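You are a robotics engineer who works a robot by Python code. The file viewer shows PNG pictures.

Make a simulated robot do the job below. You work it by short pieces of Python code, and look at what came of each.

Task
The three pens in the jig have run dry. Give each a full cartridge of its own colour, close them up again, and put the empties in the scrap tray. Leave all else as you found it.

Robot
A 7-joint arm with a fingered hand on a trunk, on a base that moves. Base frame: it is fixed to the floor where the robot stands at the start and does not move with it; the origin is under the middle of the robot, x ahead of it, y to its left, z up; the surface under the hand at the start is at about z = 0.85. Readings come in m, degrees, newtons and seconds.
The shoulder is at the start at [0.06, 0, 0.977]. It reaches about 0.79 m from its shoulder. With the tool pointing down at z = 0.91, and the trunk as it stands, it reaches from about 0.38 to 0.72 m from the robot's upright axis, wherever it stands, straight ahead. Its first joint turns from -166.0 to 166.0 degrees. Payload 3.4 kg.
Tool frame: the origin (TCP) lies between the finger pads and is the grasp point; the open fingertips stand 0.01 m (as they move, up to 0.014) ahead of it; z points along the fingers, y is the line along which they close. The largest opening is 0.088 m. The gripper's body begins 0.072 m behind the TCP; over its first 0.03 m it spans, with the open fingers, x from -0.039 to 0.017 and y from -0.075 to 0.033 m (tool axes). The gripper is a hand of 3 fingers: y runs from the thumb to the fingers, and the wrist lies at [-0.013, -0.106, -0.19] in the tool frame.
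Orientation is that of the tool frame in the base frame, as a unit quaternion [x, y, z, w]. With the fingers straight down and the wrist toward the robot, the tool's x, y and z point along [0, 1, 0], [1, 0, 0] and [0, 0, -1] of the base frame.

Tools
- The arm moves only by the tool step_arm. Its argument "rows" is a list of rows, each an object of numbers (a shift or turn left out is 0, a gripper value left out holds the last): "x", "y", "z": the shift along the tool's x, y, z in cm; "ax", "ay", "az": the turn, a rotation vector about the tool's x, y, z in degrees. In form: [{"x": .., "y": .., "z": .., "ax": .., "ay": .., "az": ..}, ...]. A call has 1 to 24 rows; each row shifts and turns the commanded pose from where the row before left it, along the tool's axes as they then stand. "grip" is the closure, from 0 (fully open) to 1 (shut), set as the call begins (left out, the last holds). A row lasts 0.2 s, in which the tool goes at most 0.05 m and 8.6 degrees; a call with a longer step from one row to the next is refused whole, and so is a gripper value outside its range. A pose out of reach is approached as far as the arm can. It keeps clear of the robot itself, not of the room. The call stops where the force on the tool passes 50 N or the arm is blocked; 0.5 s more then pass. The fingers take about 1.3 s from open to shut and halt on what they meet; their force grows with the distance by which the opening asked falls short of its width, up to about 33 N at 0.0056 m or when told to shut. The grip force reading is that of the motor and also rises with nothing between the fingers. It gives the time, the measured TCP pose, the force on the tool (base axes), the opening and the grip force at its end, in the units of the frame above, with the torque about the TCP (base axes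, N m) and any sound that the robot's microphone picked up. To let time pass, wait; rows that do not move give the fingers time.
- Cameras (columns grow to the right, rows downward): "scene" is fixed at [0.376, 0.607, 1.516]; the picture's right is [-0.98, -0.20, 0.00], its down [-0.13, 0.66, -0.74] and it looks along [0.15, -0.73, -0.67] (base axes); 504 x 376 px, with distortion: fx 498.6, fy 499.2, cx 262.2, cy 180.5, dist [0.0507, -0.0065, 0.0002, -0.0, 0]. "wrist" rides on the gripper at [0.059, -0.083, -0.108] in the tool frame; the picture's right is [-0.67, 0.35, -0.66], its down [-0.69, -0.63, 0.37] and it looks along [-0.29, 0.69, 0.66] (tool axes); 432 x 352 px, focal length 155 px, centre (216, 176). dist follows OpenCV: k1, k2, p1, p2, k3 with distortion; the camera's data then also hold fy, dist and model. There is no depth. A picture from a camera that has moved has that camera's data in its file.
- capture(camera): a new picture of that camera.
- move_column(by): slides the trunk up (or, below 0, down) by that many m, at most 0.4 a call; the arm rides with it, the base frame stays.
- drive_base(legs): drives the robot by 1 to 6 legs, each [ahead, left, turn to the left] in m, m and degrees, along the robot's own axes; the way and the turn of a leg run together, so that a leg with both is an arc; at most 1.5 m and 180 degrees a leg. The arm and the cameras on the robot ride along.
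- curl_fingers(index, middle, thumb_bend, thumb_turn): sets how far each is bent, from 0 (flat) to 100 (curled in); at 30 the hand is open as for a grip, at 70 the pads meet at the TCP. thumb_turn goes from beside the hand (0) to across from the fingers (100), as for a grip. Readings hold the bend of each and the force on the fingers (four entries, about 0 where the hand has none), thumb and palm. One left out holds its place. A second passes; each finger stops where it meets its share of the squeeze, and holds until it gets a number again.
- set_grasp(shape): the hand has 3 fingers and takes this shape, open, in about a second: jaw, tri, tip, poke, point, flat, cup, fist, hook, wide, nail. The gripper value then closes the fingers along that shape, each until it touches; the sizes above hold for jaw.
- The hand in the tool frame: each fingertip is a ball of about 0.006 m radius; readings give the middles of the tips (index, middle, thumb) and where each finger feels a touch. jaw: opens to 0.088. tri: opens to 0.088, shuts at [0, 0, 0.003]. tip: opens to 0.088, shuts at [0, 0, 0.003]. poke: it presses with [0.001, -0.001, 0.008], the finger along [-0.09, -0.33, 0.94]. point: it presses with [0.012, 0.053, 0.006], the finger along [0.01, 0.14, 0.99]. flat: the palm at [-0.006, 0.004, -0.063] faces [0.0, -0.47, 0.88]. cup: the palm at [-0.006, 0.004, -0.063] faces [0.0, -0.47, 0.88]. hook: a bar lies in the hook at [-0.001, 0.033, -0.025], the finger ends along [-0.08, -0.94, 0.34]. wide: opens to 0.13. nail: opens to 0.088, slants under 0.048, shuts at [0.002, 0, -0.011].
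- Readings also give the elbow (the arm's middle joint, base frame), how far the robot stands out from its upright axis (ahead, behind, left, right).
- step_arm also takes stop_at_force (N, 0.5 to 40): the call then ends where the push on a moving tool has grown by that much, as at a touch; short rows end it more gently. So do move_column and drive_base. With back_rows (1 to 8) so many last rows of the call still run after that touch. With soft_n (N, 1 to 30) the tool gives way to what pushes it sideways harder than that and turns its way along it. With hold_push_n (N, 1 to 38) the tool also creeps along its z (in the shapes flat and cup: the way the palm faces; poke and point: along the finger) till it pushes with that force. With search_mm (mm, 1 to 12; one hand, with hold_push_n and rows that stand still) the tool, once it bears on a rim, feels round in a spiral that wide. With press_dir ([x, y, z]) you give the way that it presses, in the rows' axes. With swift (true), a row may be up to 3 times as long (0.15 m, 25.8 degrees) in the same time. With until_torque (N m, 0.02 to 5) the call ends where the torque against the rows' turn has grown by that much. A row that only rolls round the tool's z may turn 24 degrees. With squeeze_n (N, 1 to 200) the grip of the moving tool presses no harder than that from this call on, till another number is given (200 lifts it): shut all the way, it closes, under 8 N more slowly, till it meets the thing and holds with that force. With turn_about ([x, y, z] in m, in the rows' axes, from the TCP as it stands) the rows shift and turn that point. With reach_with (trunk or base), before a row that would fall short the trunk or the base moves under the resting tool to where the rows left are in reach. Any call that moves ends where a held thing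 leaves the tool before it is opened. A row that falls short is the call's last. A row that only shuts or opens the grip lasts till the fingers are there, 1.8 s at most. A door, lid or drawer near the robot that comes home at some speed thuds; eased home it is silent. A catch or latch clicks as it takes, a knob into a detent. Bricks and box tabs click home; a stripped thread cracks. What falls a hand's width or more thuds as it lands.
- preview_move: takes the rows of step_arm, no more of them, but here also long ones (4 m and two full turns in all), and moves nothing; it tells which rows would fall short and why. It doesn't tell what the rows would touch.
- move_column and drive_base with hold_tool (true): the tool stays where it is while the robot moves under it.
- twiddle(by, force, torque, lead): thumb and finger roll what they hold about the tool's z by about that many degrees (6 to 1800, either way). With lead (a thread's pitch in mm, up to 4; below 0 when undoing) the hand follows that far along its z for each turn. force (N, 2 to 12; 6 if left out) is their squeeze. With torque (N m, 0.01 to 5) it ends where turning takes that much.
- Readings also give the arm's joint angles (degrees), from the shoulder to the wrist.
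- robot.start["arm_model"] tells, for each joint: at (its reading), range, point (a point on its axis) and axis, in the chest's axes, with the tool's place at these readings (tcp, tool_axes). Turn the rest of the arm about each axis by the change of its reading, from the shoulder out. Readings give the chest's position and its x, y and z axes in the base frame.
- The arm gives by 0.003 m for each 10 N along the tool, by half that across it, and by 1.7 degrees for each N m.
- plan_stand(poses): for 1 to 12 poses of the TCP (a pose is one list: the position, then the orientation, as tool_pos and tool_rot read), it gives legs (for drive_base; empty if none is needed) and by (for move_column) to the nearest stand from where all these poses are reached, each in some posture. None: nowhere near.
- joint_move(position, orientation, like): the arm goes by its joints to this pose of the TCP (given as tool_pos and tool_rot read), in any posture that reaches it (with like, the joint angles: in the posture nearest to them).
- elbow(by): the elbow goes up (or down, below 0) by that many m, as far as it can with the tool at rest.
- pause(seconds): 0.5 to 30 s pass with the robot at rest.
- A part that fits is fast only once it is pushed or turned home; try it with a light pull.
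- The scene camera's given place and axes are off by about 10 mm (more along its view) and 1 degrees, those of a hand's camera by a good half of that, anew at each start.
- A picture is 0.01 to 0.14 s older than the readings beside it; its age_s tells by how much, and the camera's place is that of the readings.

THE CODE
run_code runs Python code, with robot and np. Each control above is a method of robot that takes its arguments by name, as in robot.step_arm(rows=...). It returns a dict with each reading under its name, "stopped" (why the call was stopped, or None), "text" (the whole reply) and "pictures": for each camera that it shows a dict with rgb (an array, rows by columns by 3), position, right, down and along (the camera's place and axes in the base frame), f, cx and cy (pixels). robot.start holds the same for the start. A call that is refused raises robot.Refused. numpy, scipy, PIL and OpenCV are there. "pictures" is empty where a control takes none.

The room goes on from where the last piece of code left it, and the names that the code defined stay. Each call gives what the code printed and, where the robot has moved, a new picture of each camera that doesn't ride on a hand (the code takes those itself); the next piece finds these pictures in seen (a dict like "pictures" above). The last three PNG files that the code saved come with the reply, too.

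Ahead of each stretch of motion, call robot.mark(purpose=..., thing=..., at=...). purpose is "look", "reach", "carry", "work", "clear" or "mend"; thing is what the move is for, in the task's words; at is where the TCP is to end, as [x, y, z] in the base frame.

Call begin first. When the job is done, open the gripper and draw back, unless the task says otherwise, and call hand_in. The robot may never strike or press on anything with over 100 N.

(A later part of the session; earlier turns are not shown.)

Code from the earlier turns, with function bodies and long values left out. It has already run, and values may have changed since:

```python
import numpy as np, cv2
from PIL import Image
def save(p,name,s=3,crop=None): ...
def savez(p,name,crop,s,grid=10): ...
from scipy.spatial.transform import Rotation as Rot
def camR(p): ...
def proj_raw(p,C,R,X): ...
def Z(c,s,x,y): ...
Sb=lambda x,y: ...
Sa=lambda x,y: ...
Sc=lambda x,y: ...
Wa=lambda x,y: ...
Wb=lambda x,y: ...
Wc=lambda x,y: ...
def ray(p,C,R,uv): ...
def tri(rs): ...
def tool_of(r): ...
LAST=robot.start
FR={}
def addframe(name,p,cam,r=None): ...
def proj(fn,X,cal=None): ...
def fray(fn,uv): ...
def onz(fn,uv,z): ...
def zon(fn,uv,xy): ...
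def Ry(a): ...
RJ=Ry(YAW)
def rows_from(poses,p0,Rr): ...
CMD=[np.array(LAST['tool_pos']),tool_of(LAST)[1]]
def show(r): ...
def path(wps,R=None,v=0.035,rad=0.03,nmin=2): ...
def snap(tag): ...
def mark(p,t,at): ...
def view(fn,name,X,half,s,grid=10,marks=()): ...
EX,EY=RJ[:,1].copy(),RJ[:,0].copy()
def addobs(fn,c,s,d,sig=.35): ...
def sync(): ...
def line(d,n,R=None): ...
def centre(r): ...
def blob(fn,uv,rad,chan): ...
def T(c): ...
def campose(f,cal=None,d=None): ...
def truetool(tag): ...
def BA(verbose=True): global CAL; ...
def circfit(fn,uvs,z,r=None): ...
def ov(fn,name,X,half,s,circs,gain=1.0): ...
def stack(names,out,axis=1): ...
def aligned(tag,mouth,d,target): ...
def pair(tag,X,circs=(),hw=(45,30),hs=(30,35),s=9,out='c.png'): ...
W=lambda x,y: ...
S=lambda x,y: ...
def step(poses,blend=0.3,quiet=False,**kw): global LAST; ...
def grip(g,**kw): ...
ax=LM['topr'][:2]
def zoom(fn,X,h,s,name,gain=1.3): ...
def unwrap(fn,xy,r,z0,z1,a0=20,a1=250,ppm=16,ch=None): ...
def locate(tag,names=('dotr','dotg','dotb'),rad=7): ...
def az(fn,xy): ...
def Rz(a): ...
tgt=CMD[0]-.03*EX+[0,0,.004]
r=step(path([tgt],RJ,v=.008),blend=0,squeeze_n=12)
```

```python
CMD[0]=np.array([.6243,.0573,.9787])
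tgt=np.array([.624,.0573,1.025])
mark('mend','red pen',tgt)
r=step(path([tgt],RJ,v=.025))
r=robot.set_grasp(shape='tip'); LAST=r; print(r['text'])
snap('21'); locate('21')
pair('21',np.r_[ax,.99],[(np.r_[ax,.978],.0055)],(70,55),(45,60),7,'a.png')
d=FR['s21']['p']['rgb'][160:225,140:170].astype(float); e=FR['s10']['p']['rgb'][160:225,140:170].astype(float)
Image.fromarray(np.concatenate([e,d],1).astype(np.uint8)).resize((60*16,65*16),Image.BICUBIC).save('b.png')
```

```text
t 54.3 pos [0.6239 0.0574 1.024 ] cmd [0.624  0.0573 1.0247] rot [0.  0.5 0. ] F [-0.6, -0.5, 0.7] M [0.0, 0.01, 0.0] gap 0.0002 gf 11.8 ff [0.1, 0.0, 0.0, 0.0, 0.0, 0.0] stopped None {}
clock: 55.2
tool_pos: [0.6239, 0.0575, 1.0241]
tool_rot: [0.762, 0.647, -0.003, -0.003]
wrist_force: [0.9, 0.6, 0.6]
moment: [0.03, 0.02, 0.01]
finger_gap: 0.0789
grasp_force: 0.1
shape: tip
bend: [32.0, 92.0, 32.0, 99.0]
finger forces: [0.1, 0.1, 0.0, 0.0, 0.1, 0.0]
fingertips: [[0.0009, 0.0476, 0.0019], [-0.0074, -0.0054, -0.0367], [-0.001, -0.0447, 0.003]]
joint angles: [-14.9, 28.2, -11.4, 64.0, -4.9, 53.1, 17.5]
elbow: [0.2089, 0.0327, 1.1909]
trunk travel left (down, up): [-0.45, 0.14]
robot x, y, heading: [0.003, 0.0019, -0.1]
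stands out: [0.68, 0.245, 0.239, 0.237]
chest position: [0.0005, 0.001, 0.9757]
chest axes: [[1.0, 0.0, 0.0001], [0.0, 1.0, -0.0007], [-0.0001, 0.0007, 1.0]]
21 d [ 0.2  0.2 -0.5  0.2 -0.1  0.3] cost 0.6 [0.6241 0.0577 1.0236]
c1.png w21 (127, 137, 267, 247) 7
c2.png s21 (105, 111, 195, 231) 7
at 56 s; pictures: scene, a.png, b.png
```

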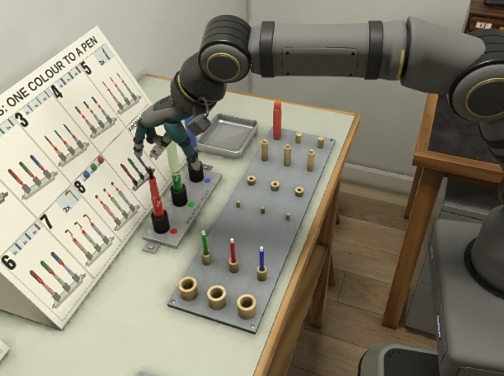

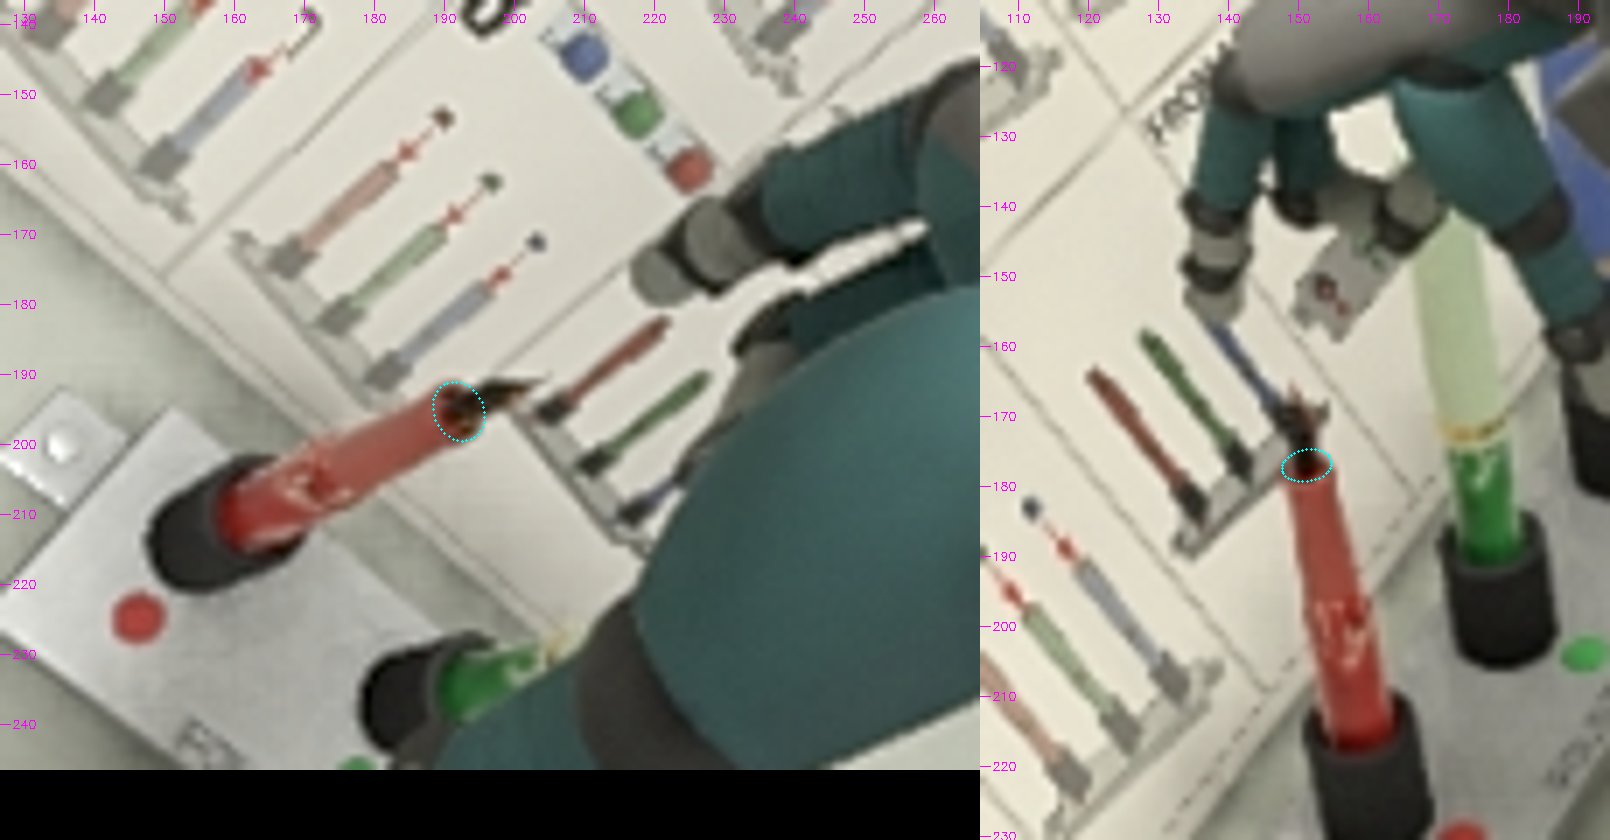

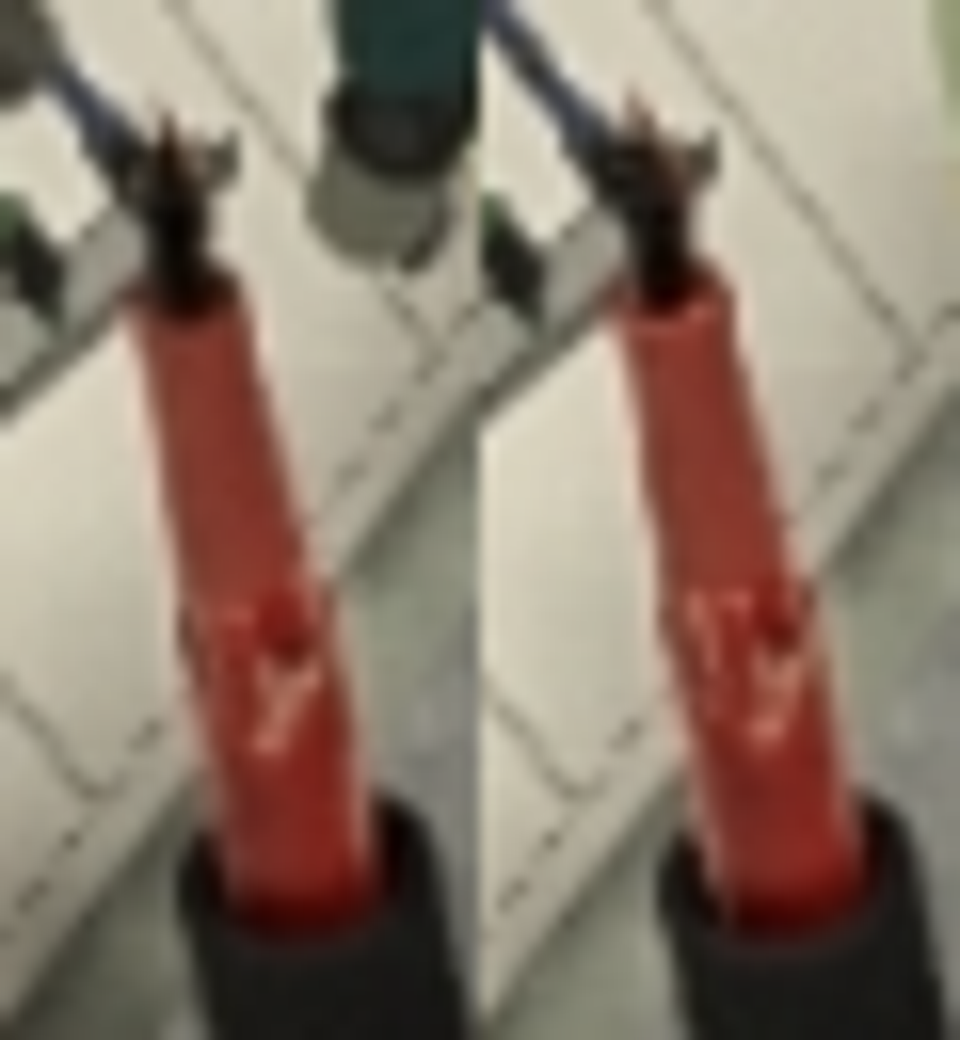

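```python
tp,tR=truetool('21')
def intool(fn,uv,xt,tag):
    tp,tR=truetool(tag); C,d=fray(fn,uv); C=tR.T@(C-tp); d=tR.T@d; return C+d*(xt-C[0])/d[0]
S=lambda x,y:Z((105,111),7,x-980,y)
print('tips pred',proj('s21',tp+FR['s21']['tips']@tR.T))
for n,p in dict(PIP=(1293,205),DIP=(1403,228),tip=(1415,196)).items(): print(n,[intool('s21',S(*p),x,'21') for x in(-.008,-.012,-.016)])
view('s21','a.png',tp+tR@[0,0,-.025],(36,26),18,marks=list(tp+FR['s21']['tips']@tR.T)+[tp+tR@[0,0,z] for z in(0,-.01,-.02,-.03,-.04)])
view('w21','b.png',tp+tR@[0,0.01,-.025],(36,26),18,marks=list(tp+FR['s21']['tips']@tR.T)+[tp+tR@[0,0,z] for z in(0,-.01,-.02,-.03,-.04)])
print(tri([fray('s21',(149.7,165.5)),fray('w21',Z((127,137),7,545,378))]))
```

```text
tips pred [[139.5674 153.2531]
 [169.4726 136.7471]
 [194.6351 165.4741]]
PIP [array([-0.008 ,  0.0314, -0.0216]), array([-0.012 ,  0.0343, -0.018 ]), array([-0.016 ,  0.0372, -0.0144])]
DIP [array([-0.008 ,  0.0048, -0.022 ]), array([-0.012 ,  0.0075, -0.0184]), array([-0.016 ,  0.0102, -0.0148])]
tip [array([-0.008 ,  0.0004, -0.0316]), array([-0.012 ,  0.003 , -0.0281]), array([-0.016 ,  0.0057, -0.0246])]
a.png s21 (128, 119, 200, 171) 18
b.png w21 (191, 168, 263, 220) 18
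(array([0.6575, 0.0535, 1.0011]), [np.float64(0.0003748389438650837), np.float64(0.000374838943865005)])
at 56 s; pictures: a.png, b.png
```

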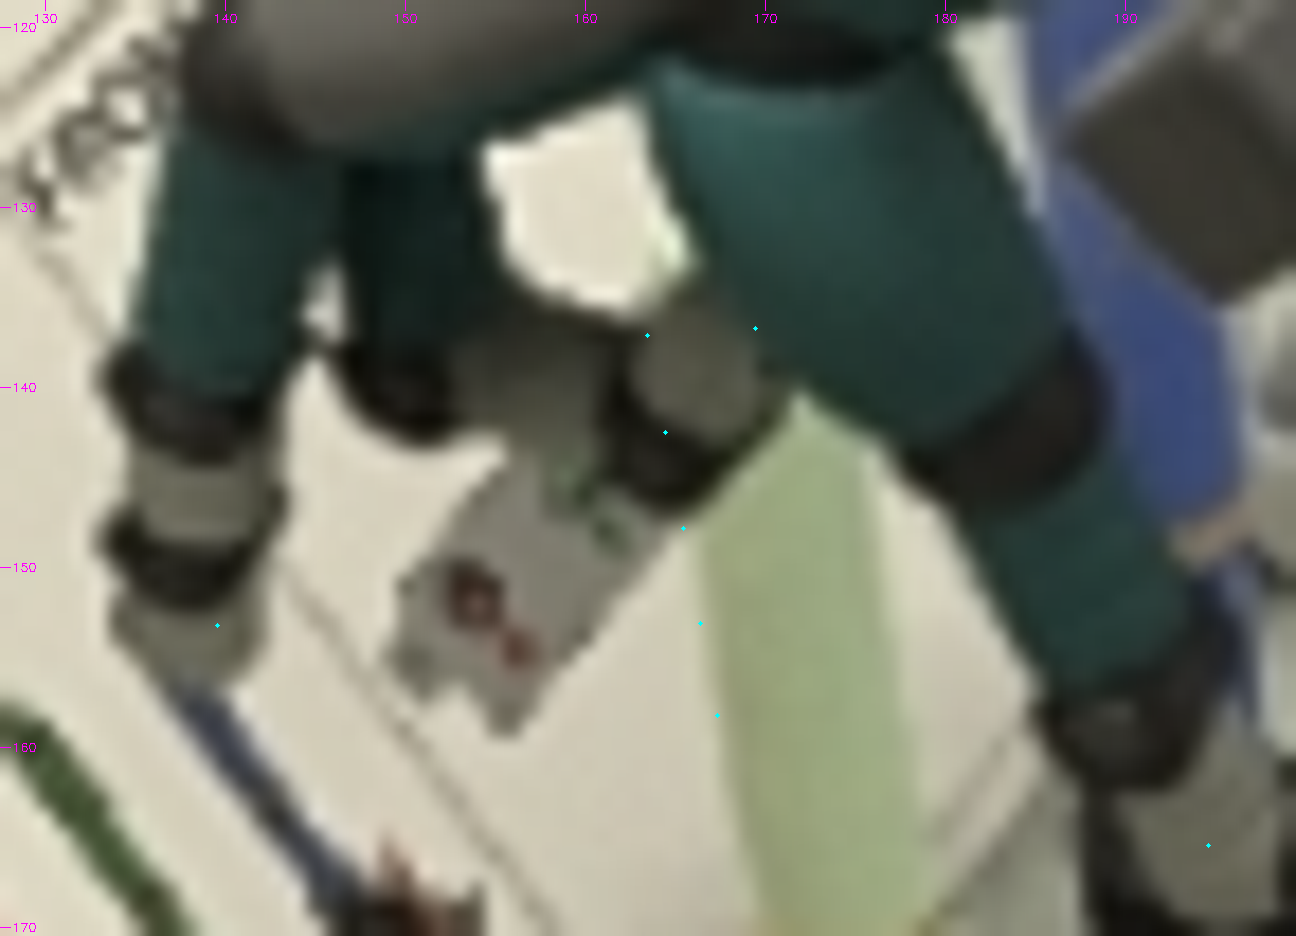

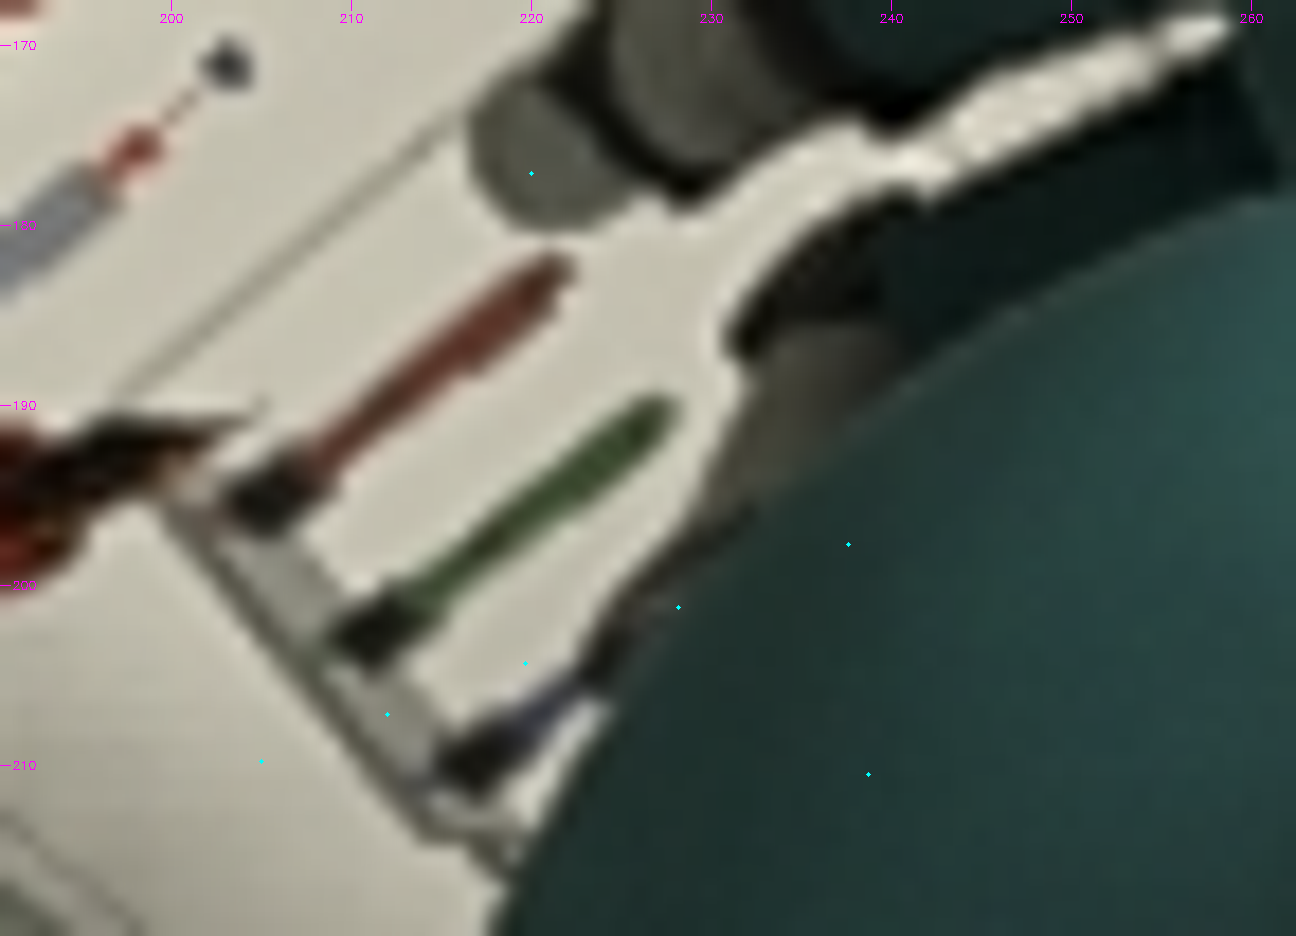

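```python
CMD[1]=Rot.from_rotvec([0,0.45,0],degrees=True).as_matrix()@RJ
tgt=np.r_[ax+[.0003,0],0.975]
mark('mend','red pen',tgt)
r=step(path([np.r_[tgt[:2],1.025],tgt],RJ,v=.02,rad=.015),grip=.65); print(r['fingertips'],r.get('touch'),r['bend'])
snap('22'); locate('22')
pair('22',np.r_[ax,.98],[(np.r_[ax,.979],.0055)],(30,25),(22,25),14,'a.png')
```

```text
t 57.3 pos [0.6585 0.0569 0.9753] cmd [0.6583 0.0557 0.9751] rot [0.2 0.3 0. ] F [0.5, 1.2, 1.1] M [-0.04, -0.03, 0.01] gap 0.0313 gf 0.0 ff [0.1, 0.0, 0.1, 0.1, 0.0, 0.0] stopped None {}
[[0.0004, 0.0201, 0.0032], [-0.0078, -0.0033, -0.039], [0.0002, -0.0218, 0.002]] None [57.0, 93.0, 55.0, 100.0]
22 d [-0.  -0.3  0.6 -0.2  0.1 -0.5] cost 0.7 [0.6585 0.0566 0.9759]
c1.png w22 (179, 183, 239, 233) 14
c2.png s22 (129, 151, 173, 201) 14
at 57 s; pictures: scene, a.png
```

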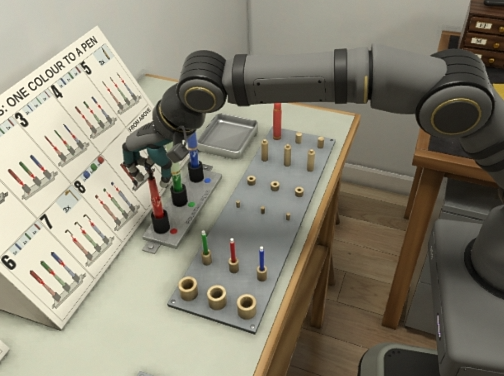

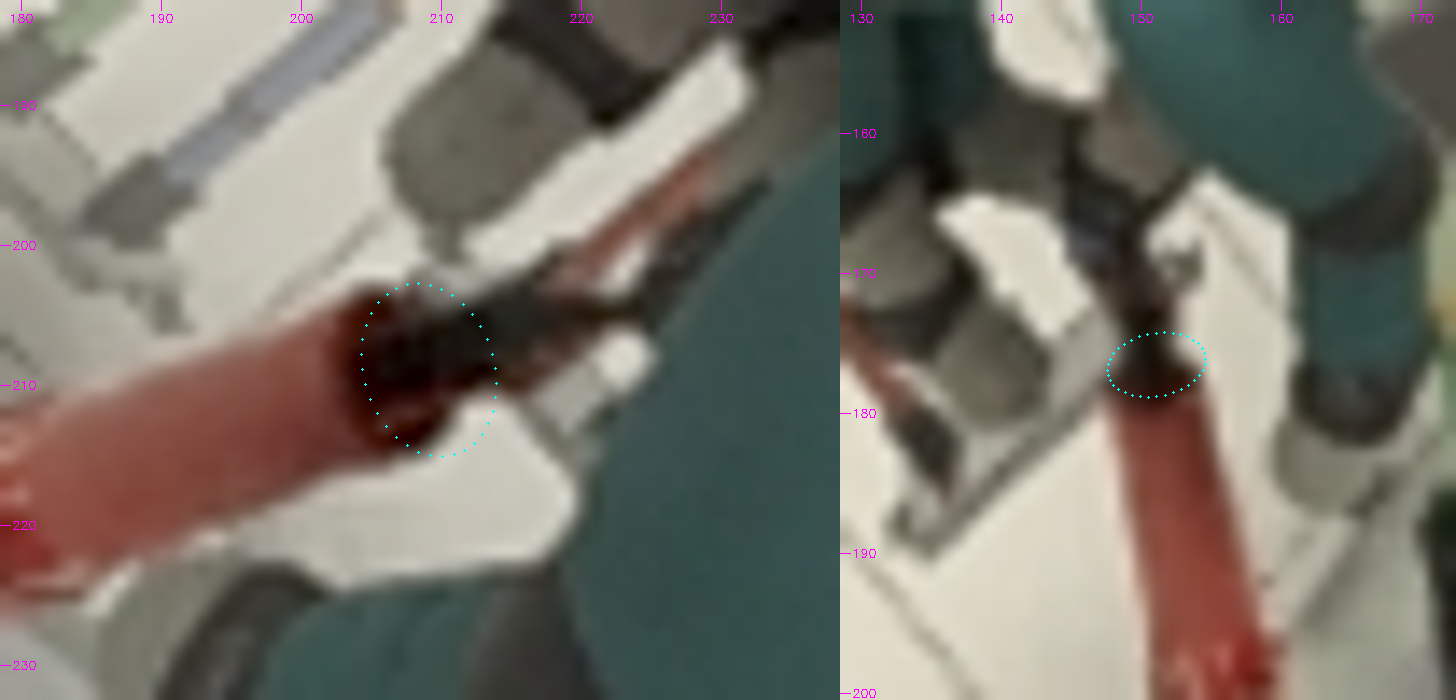

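```python
CMD[0]=np.array([.6585,.0565,.9756]); CMD[1]=Rot.from_rotvec([0.15,0.3,0],degrees=True).as_matrix()@RJ
r=step(path([[.6582,.0548,.975]],RJ),blend=0)
r=grip(1.0,squeeze_n=14); print(r.get('mean force'),r['fingertips'],r.get('touch'),r['bend'])
snap('23'); locate('23')
mark('work','red pen',CMD[0]-[0,0,.002])
r=step(line([0,0,-.011],5),stop_at_force=12,blend=0); print(r['fingertips'],r.get('touch'),r['bend'])
snap('24'); locate('24')
for t,o in(('23','a.png'),('24','b.png')): pair(t,np.r_[ax,.96],[(np.r_[ax,.978],.0055)],(40,28),(25,35),11,o)
```

```text
t 58.2 pos [0.659  0.0539 0.974 ] cmd [0.6582 0.0548 0.975 ] rot [ 0.1 -0.2  0. ] F [-0.7, 0.4, -0.2] M [0.01, -0.02, 0.0] gap 0.0318 gf 0.1 ff [0.0, 0.1, 0.0, 0.0, 0.0, 0.1] stopped None {}
t 60.3 pos [0.6593 0.0539 0.974 ] cmd [0.6582 0.0548 0.975 ] rot [ 0.1 -0.3  0. ] F [-0.5, -0.3, -0.7] M [-0.02, -0.01, -0.02] gap 0.0074 gf 14.4 ff [12.4, 0.1, 0.0, 0.0, 12.2, 0.1] stopped None {}
[-0.03, -0.08, -0.13] [[0.0023, 0.0082, 0.0027], [-0.0065, -0.0029, -0.0449], [-0.0001, -0.01, 0.0024]] [[0.0006, 0.0055, 0.0033], None, [0.0004, -0.0055, 0.0024]] [67.0, 97.0, 66.0, 100.0]
23 d [ 0.1  0.  -0.2  0.2 -0.1 -0.3] cost 0.3 [0.6594 0.0539 0.9738]
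t 61.8 pos [0.6583 0.0529 0.9694] cmd [0.6582 0.0548 0.964 ] rot [ 0.1 -0.5  0.1] F [-0.1, 0.3, 10.1] M [0.0, -0.03, 0.01] gap 0.0078 gf 14.6 ff [15.6, 0.1, 0.0, 0.0, 15.5, 0.0] stopped None {}
[[0.0056, 0.0084, 0.0029], [-0.0073, -0.0017, -0.0497], [-0.0001, -0.01, 0.0024]] [[0.0038, 0.0048, 0.0028], None, [0.001, -0.0073, 0.0022]] [69.0, 100.0, 66.0, 100.0]
24 d [-1.9 -0.5 -0.3 -0.   0.2  0. ] cost 1.6 [0.6564 0.0524 0.9691]
c1.png w23 (155, 184, 235, 240) 11
c2.png s23 (127, 150, 177, 220) 11
c1.png w24 (158, 182, 238, 238) 11
c2.png s24 (127, 150, 177, 220) 11
at 62 s; pictures: scene, a.png, b.png
```

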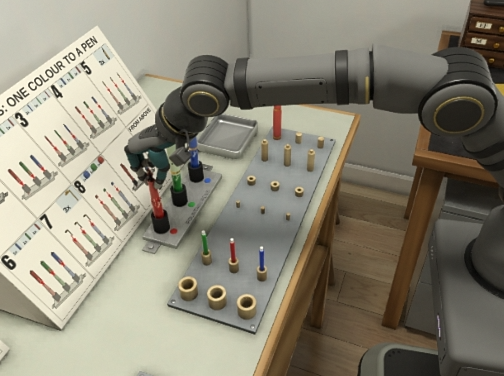

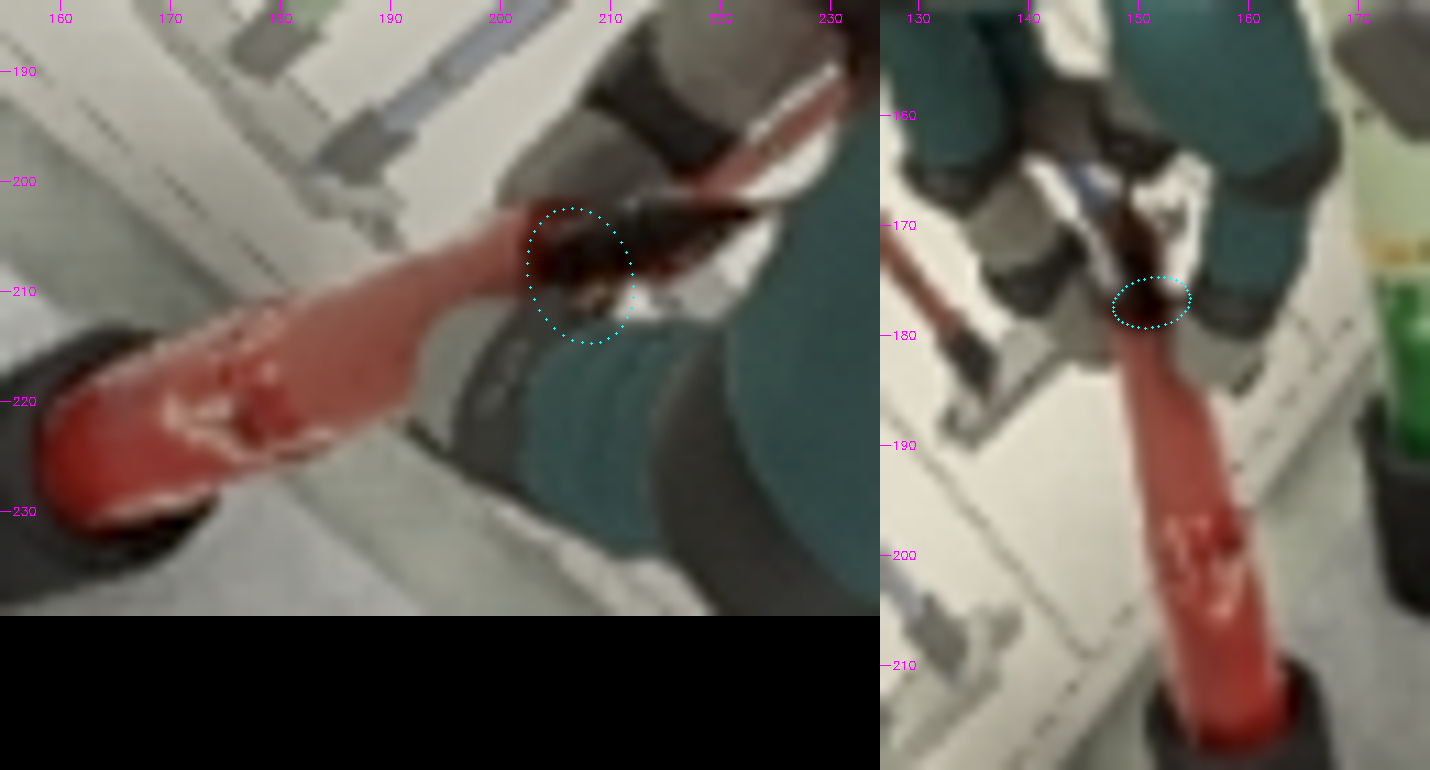

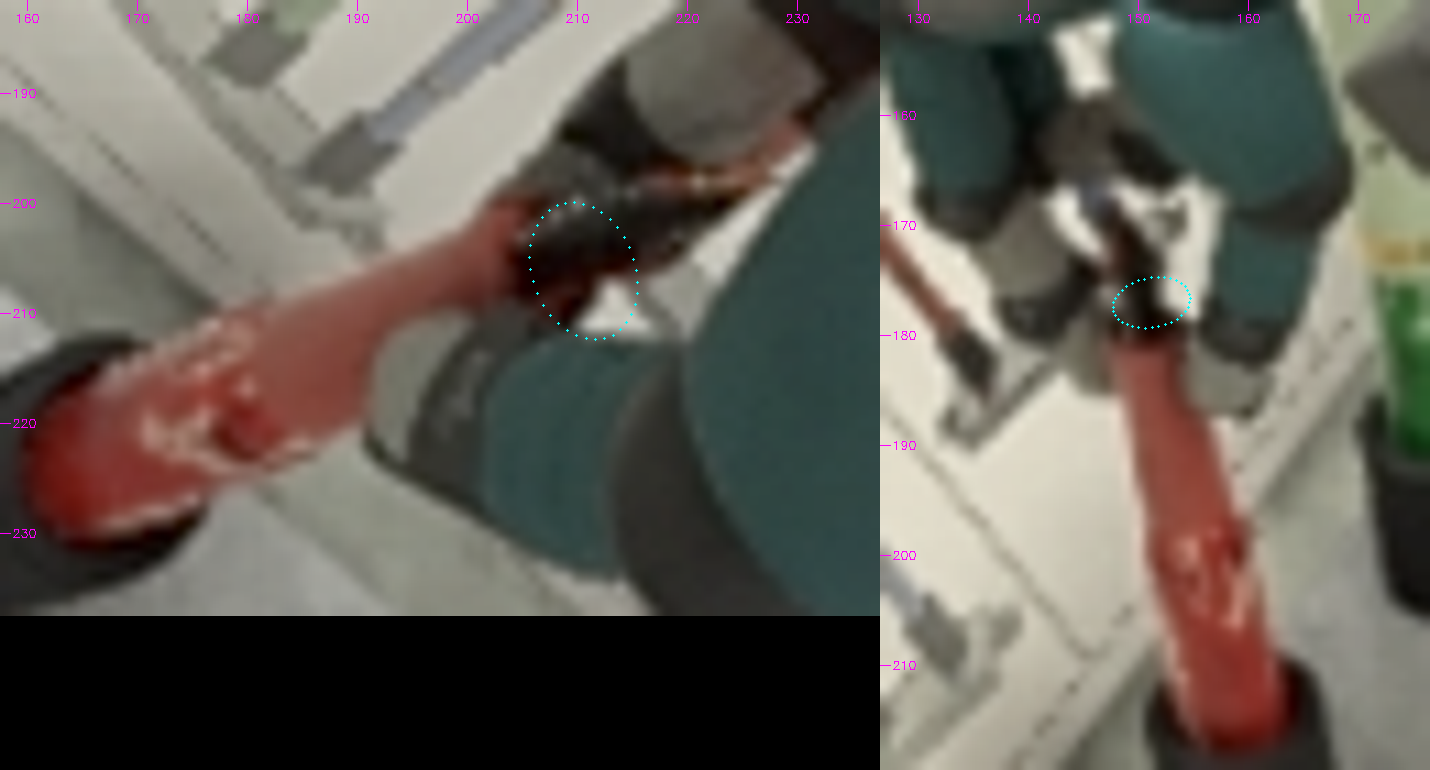

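```python
r=step(line([0,0,.014],4),blend=0); print(r['fingertips'],r.get('touch'),r['bend'])
snap('25'); locate('25')
pair('25',np.r_[ax,.96],[(np.r_[ax,.978],.0055)],(40,28),(25,35),11,'a.png')
```

```text
t 64.3 pos [0.6577 0.0535 0.9761] cmd [0.6582 0.0548 0.978 ] rot [-0.  -0.2  0. ] F [0.4, 0.0, 0.6] M [-0.01, 0.01, -0.03] gap 0.0076 gf 6.1 ff [5.6, 0.0, 0.1, 0.0, 5.7, 0.0] stopped None {}
[[0.001, 0.0083, 0.0028], [-0.0073, -0.0017, -0.0497], [0.0013, -0.0111, 0.002]] [[0.0015, 0.0055, 0.0035], None, [0.0019, -0.0059, 0.002]] [67.0, 100.0, 66.0, 100.0]
25 d [-1.  -0.1 -0.8  0.2  0.1 -0. ] cost 1.0 [0.6567 0.0534 0.9753]
c1.png w25 (154, 185, 234, 241) 11
c2.png s25 (127, 150, 177, 220) 11
at 64 s; pictures: scene, a.png
```

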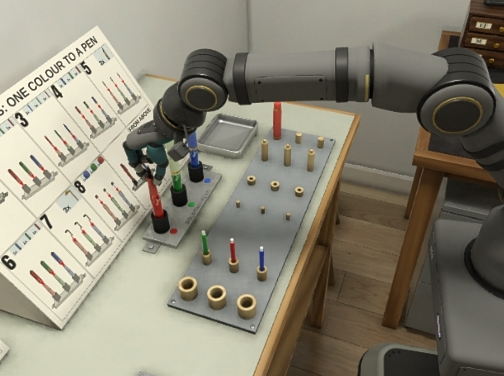

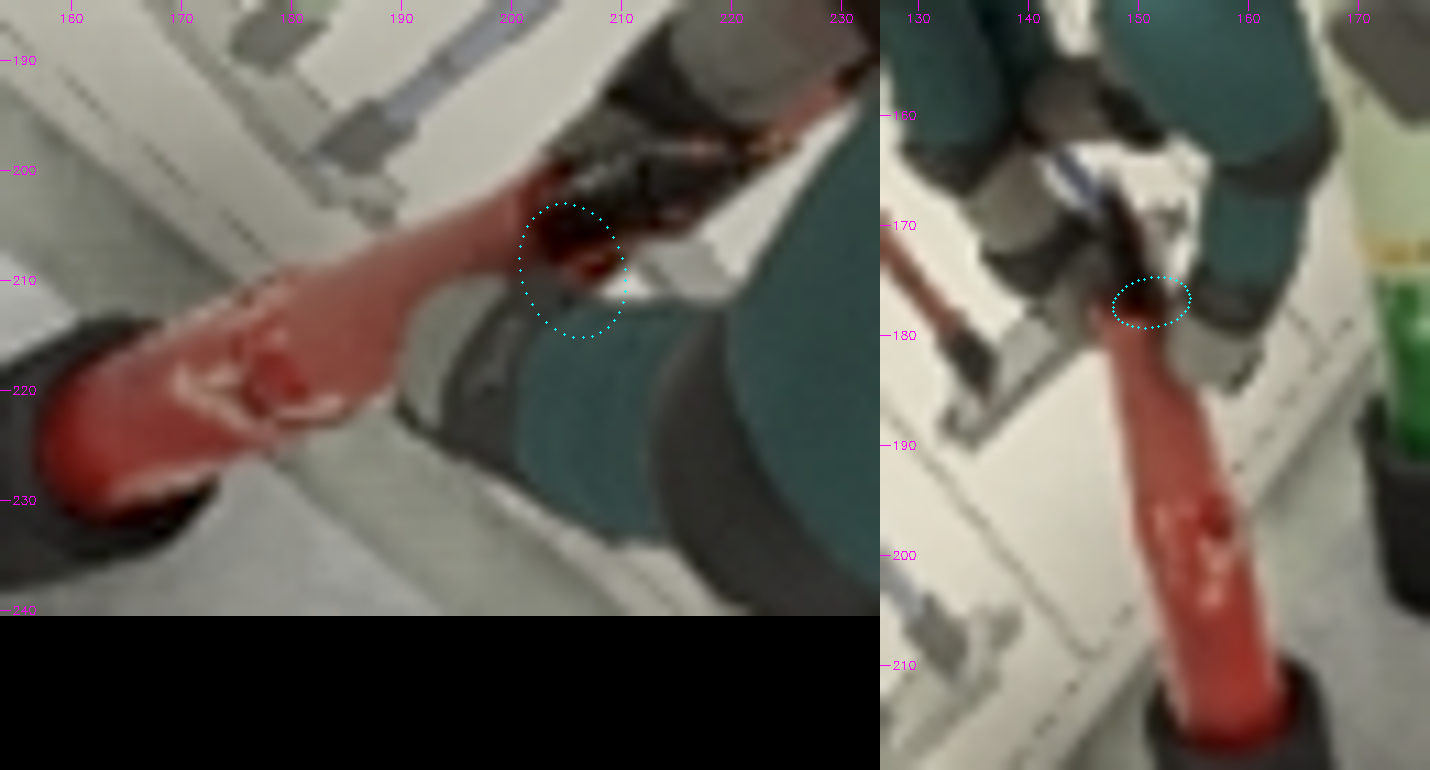

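```python
mark('mend','red pen',[.6582,.0568,.955])
r=step(line([0,0,-.003],2),blend=0)
r=robot.set_grasp(shape='jaw'); LAST=r; show(r)
CMD[0]=np.array(r['tool_pos'])*.5+np.array([.6575,.0537,.9735])*.5
tgt=np.array([.6588,.0568,.955])
r=step(path([tgt],RJ,v=.012),grip=.6)
snap('26'); locate('26')
pair('26',np.r_[ax,.96],[(np.r_[ax,.978],.0055),(np.r_[ax,.932],.0077)],(40,28),(25,35),11,'a.png')
```

```text
t 65.2 pos [0.6574 0.0545 0.973 ] cmd [0.6582 0.0548 0.975 ] rot [-0.  -0.2  0. ] F [-0.2, -0.2, -0.7] M [-0.01, 0.0, -0.01] gap 0.0078 gf 5.8 ff [5.3, 0.0, 0.0, 0.1, 5.3, 0.1] stopped None {}
t 66.2 pos [0.6575 0.0543 0.9731] cmd [0.6582 0.0548 0.975 ] rot [-0.  -0.2  0. ] F [0.4, 0.1, 0.0] M [0.01, -0.02, 0.02] gap 0.0765 gf 0.2 ff [0.1, 0.0, 0.0, 0.0, 0.1, 0.1] stopped None {}
t 67.6 pos [0.6593 0.0559 0.9549] cmd [0.659  0.0565 0.955 ] rot [-0.  -0.2  0. ] F [0.3, -0.2, 0.1] M [0.02, 0.01, -0.01] gap 0.0354 gf 0.0 ff [0.0, 0.1, 0.0, 0.1, 0.1, 0.0] stopped None {}
26 d [-0.   0.4 -0.2  0.2 -0.  -0.2] cost 0.3 [0.6593 0.0563 0.9547]
c1.png w26 (169, 182, 249, 238) 11
c2.png s26 (127, 150, 177, 220) 11
at 68 s; pictures: scene, a.png
```

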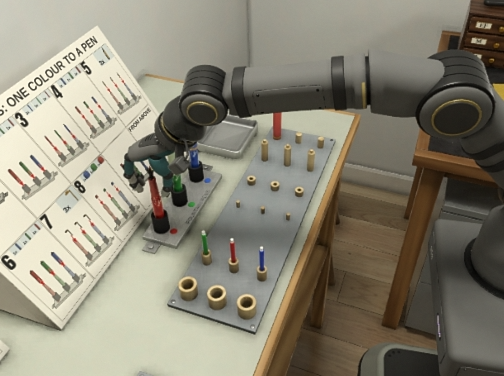

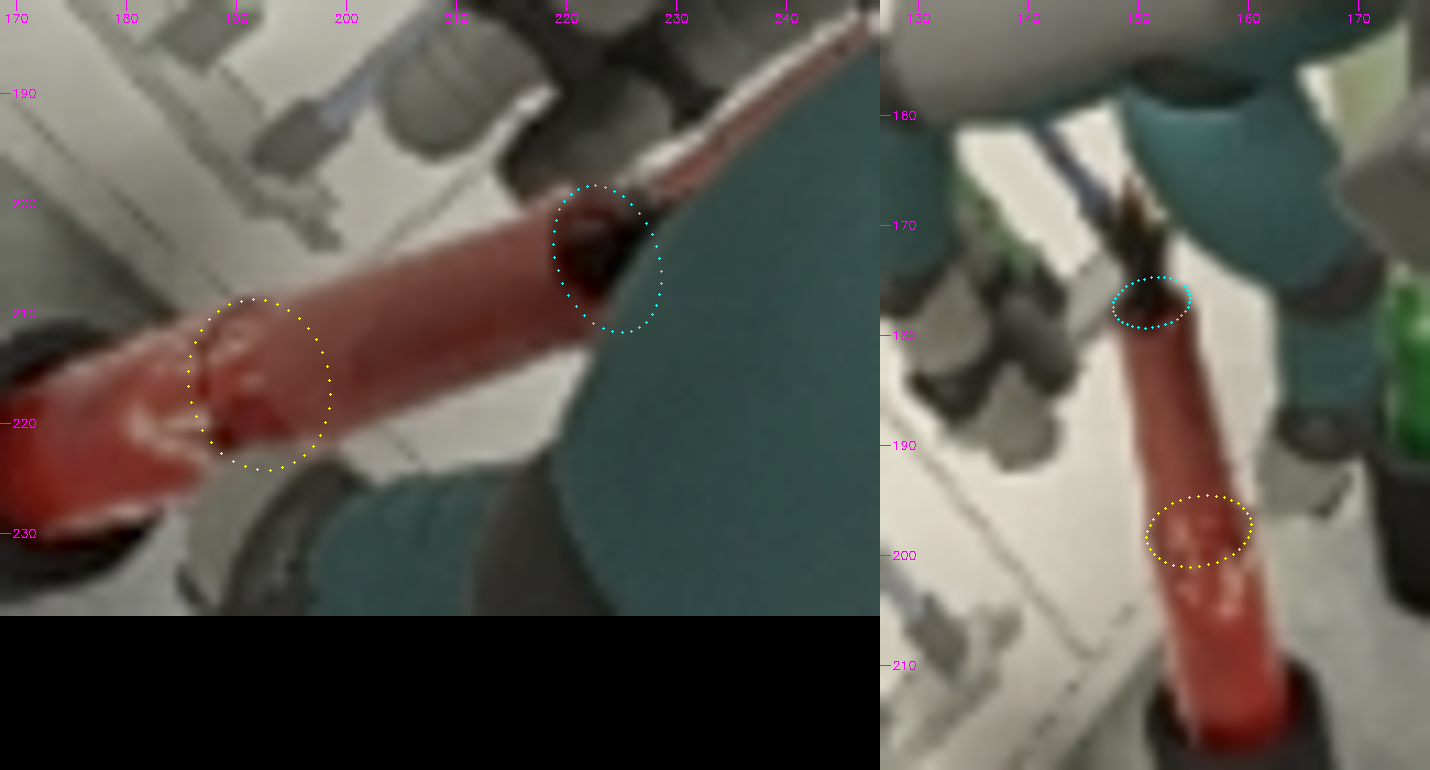

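```python
r=grip(1.0,squeeze_n=16); print(r.get('mean force'),r['fingertips'],r.get('touch'),r['bend'])
snap('27'); locate('27')
pair('27',np.r_[ax,.95],[(np.r_[ax,.978],.0055),(np.r_[ax,.932],.0077)],(40,28),(25,35),11,'a.png')
```

```text
t 69.5 pos [0.6593 0.0557 0.9549] cmd [0.659  0.0565 0.955 ] rot [-0.  -0.2  0. ] F [0.7, 0.7, -0.3] M [-0.03, 0.0, -0.01] gap 0.0063 gf 10.7 ff [6.7, 7.5, 0.0, 0.1, 10.7, 0.1] stopped None {}
[0.15, 0.03, 0.12] [[0.0055, 0.0064, 0.0023], [-0.0098, 0.0072, 0.0038], [0.0008, -0.0107, 0.0024]] [[0.0025, 0.0038, 0.0021], [-0.0079, 0.0049, 0.0044], [-0.0001, -0.006, 0.0016]] [70.0, 68.0, 66.0, 100.0]
27 d [-0.1  0.4 -0.2  0.1 -0.  -0. ] cost 0.1 [0.6592 0.0561 0.9547]
c1.png w27 (163, 184, 243, 240) 11
c2.png s27 (128, 154, 178, 224) 11
at 70 s; pictures: scene, a.png
```

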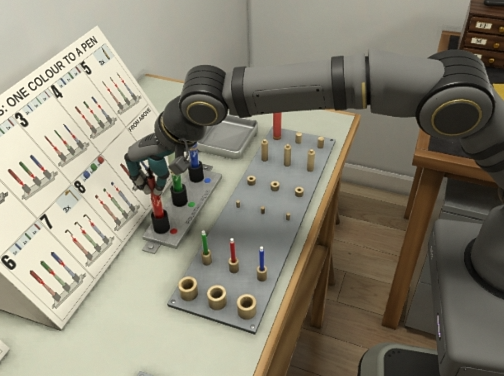

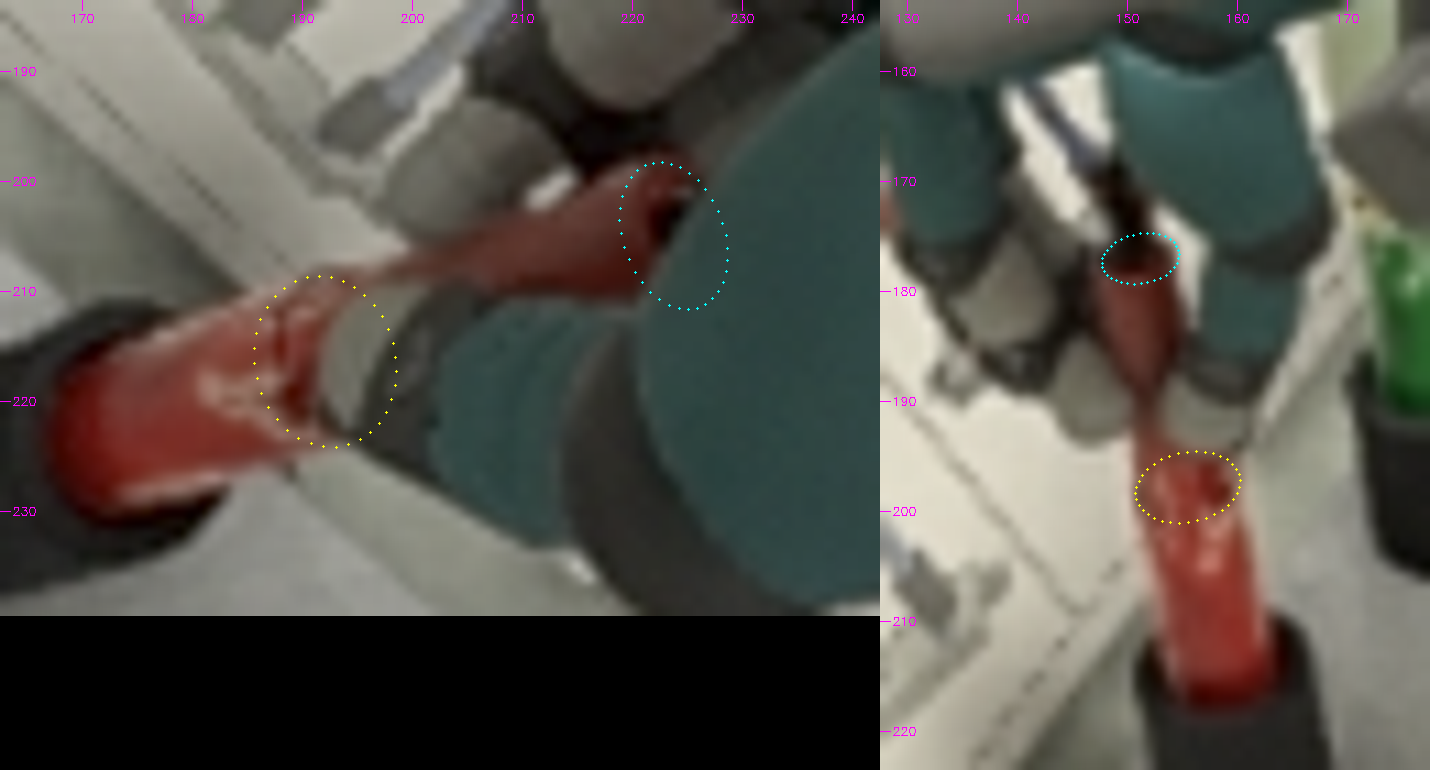

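```python
mark('work','red pen',CMD[0]-[0,0,.002])
r=step(line([-.0005,.002,-.016],7),stop_at_force=18,blend=0,squeeze_n=20); print(r['fingertips'],r.get('touch'),r['bend'])
snap('28'); locate('28')
pair('28',np.r_[ax,.95],[(np.r_[ax,.978],.0055),(np.r_[ax,.932],.0077)],(40,28),(25,35),11,'a.png')
```

```text
t 71.8 pos [0.661  0.0588 0.9427] cmd [0.6585 0.0585 0.939 ] rot [ 0.  -0.6  0.1] F [5.4, 2.1, 6.3] M [-0.06, -0.05, 0.06] gap 0.004 gf 19.9 ff [0.0, 9.5, 0.0, 0.1, 1.3, 0.0] stopped None {}
[[0.0109, 0.003, 0.0026], [-0.0088, 0.0051, 0.0022], [0.0039, 0.0009, -0.0008]] [None, [-0.0093, 0.0017, 0.0031], [-0.0032, -0.0075, -0.0164]] [71.0, 71.0, 69.0, 100.0]
28 d [ 0.1 -0.7  0.1 -0.1 -0.  -0.1] cost 0.4 [0.6611 0.0581 0.9428]
c1.png w28 (173, 185, 253, 241) 11
c2.png s28 (128, 154, 178, 224) 11
at 72 s; pictures: scene, a.png
```

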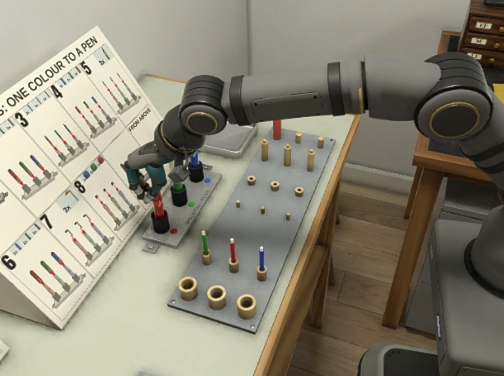

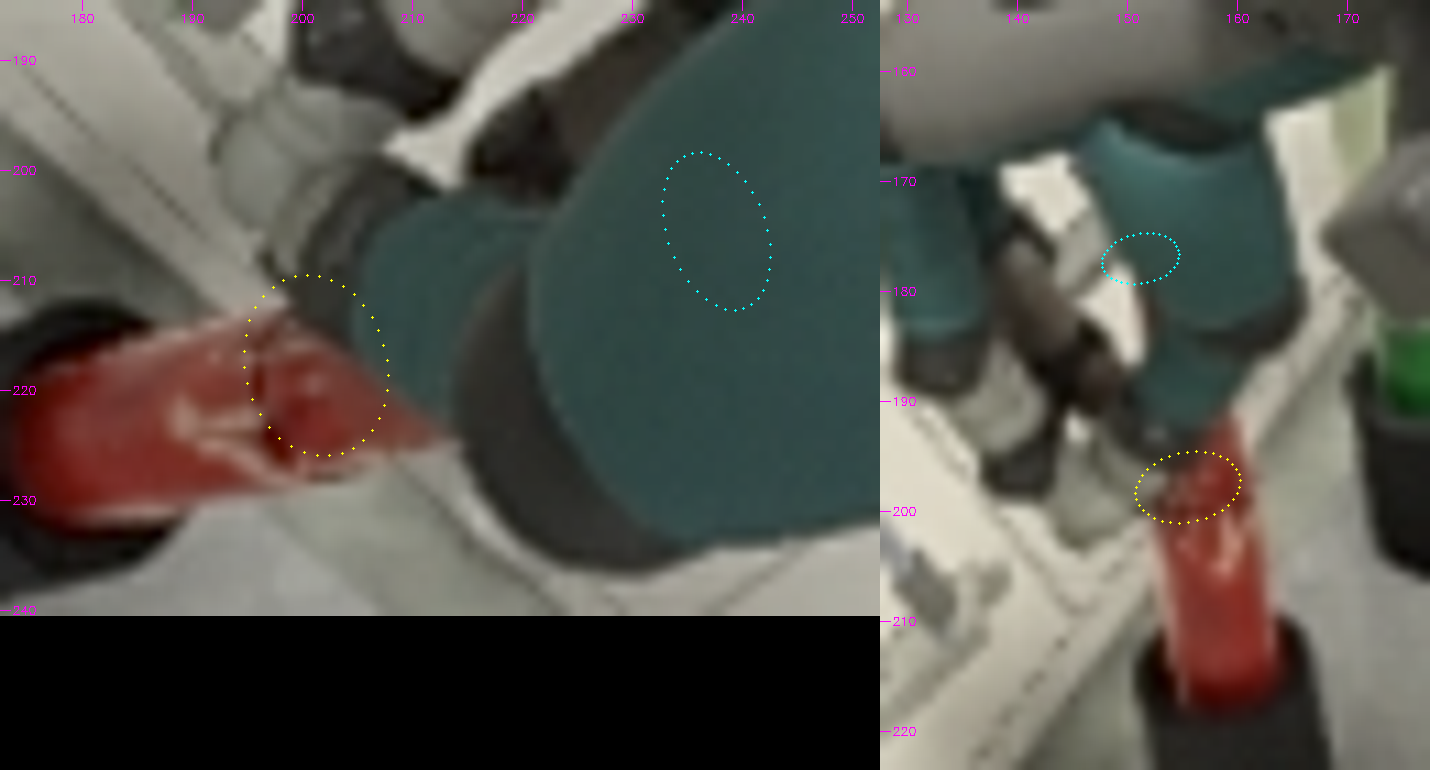

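```python
mark('mend','red pen',[.659,.0565,.985])
r=grip(.6)
r=step(path([[.6590,.0565,.986]],RJ,v=.02),blend=0)
snap('29'); locate('29')
pair('29',np.r_[ax,.96],[(np.r_[ax,.978],.0055),(np.r_[ax,.932],.0077)],(40,28),(25,35),11,'a.png')
Image.fromarray(np.concatenate([FR[f]['p']['rgb'][160:222,143:167] for f in('s10','s21','s24','s26','s29')],1)).resize((120*13,62*13),Image.BICUBIC).save('b.png')
```

```text
t 74.2 pos [0.6617 0.0613 0.9439] cmd [0.6585 0.0585 0.939 ] rot [-0.  -0.5  0.2] F [0.5, 0.6, 0.2] M [-0.03, 0.02, 0.01] gap 0.0362 gf 0.1 ff [0.1, 0.0, 0.1, 0.1, 0.0, 0.0] stopped None {}
t 75.5 pos [0.6607 0.057  0.9853] cmd [0.659  0.0565 0.986 ] rot [-0.  -0.5  0.2] F [0.4, 0.6, 0.3] M [0.01, 0.02, 0.04] gap 0.0367 gf 0.0 ff [0.0, 0.0, 0.1, 0.1, 0.0, 0.1] stopped None {}
29 d [-1.1  0.2 -0.6  0.2  0.2  0.2] cost 1.0 [0.6596 0.0572 0.9847]
c1.png w29 (150, 190, 230, 246) 11
c2.png s29 (127, 150, 177, 220) 11
at 75 s; pictures: scene, a.png, b.png
```

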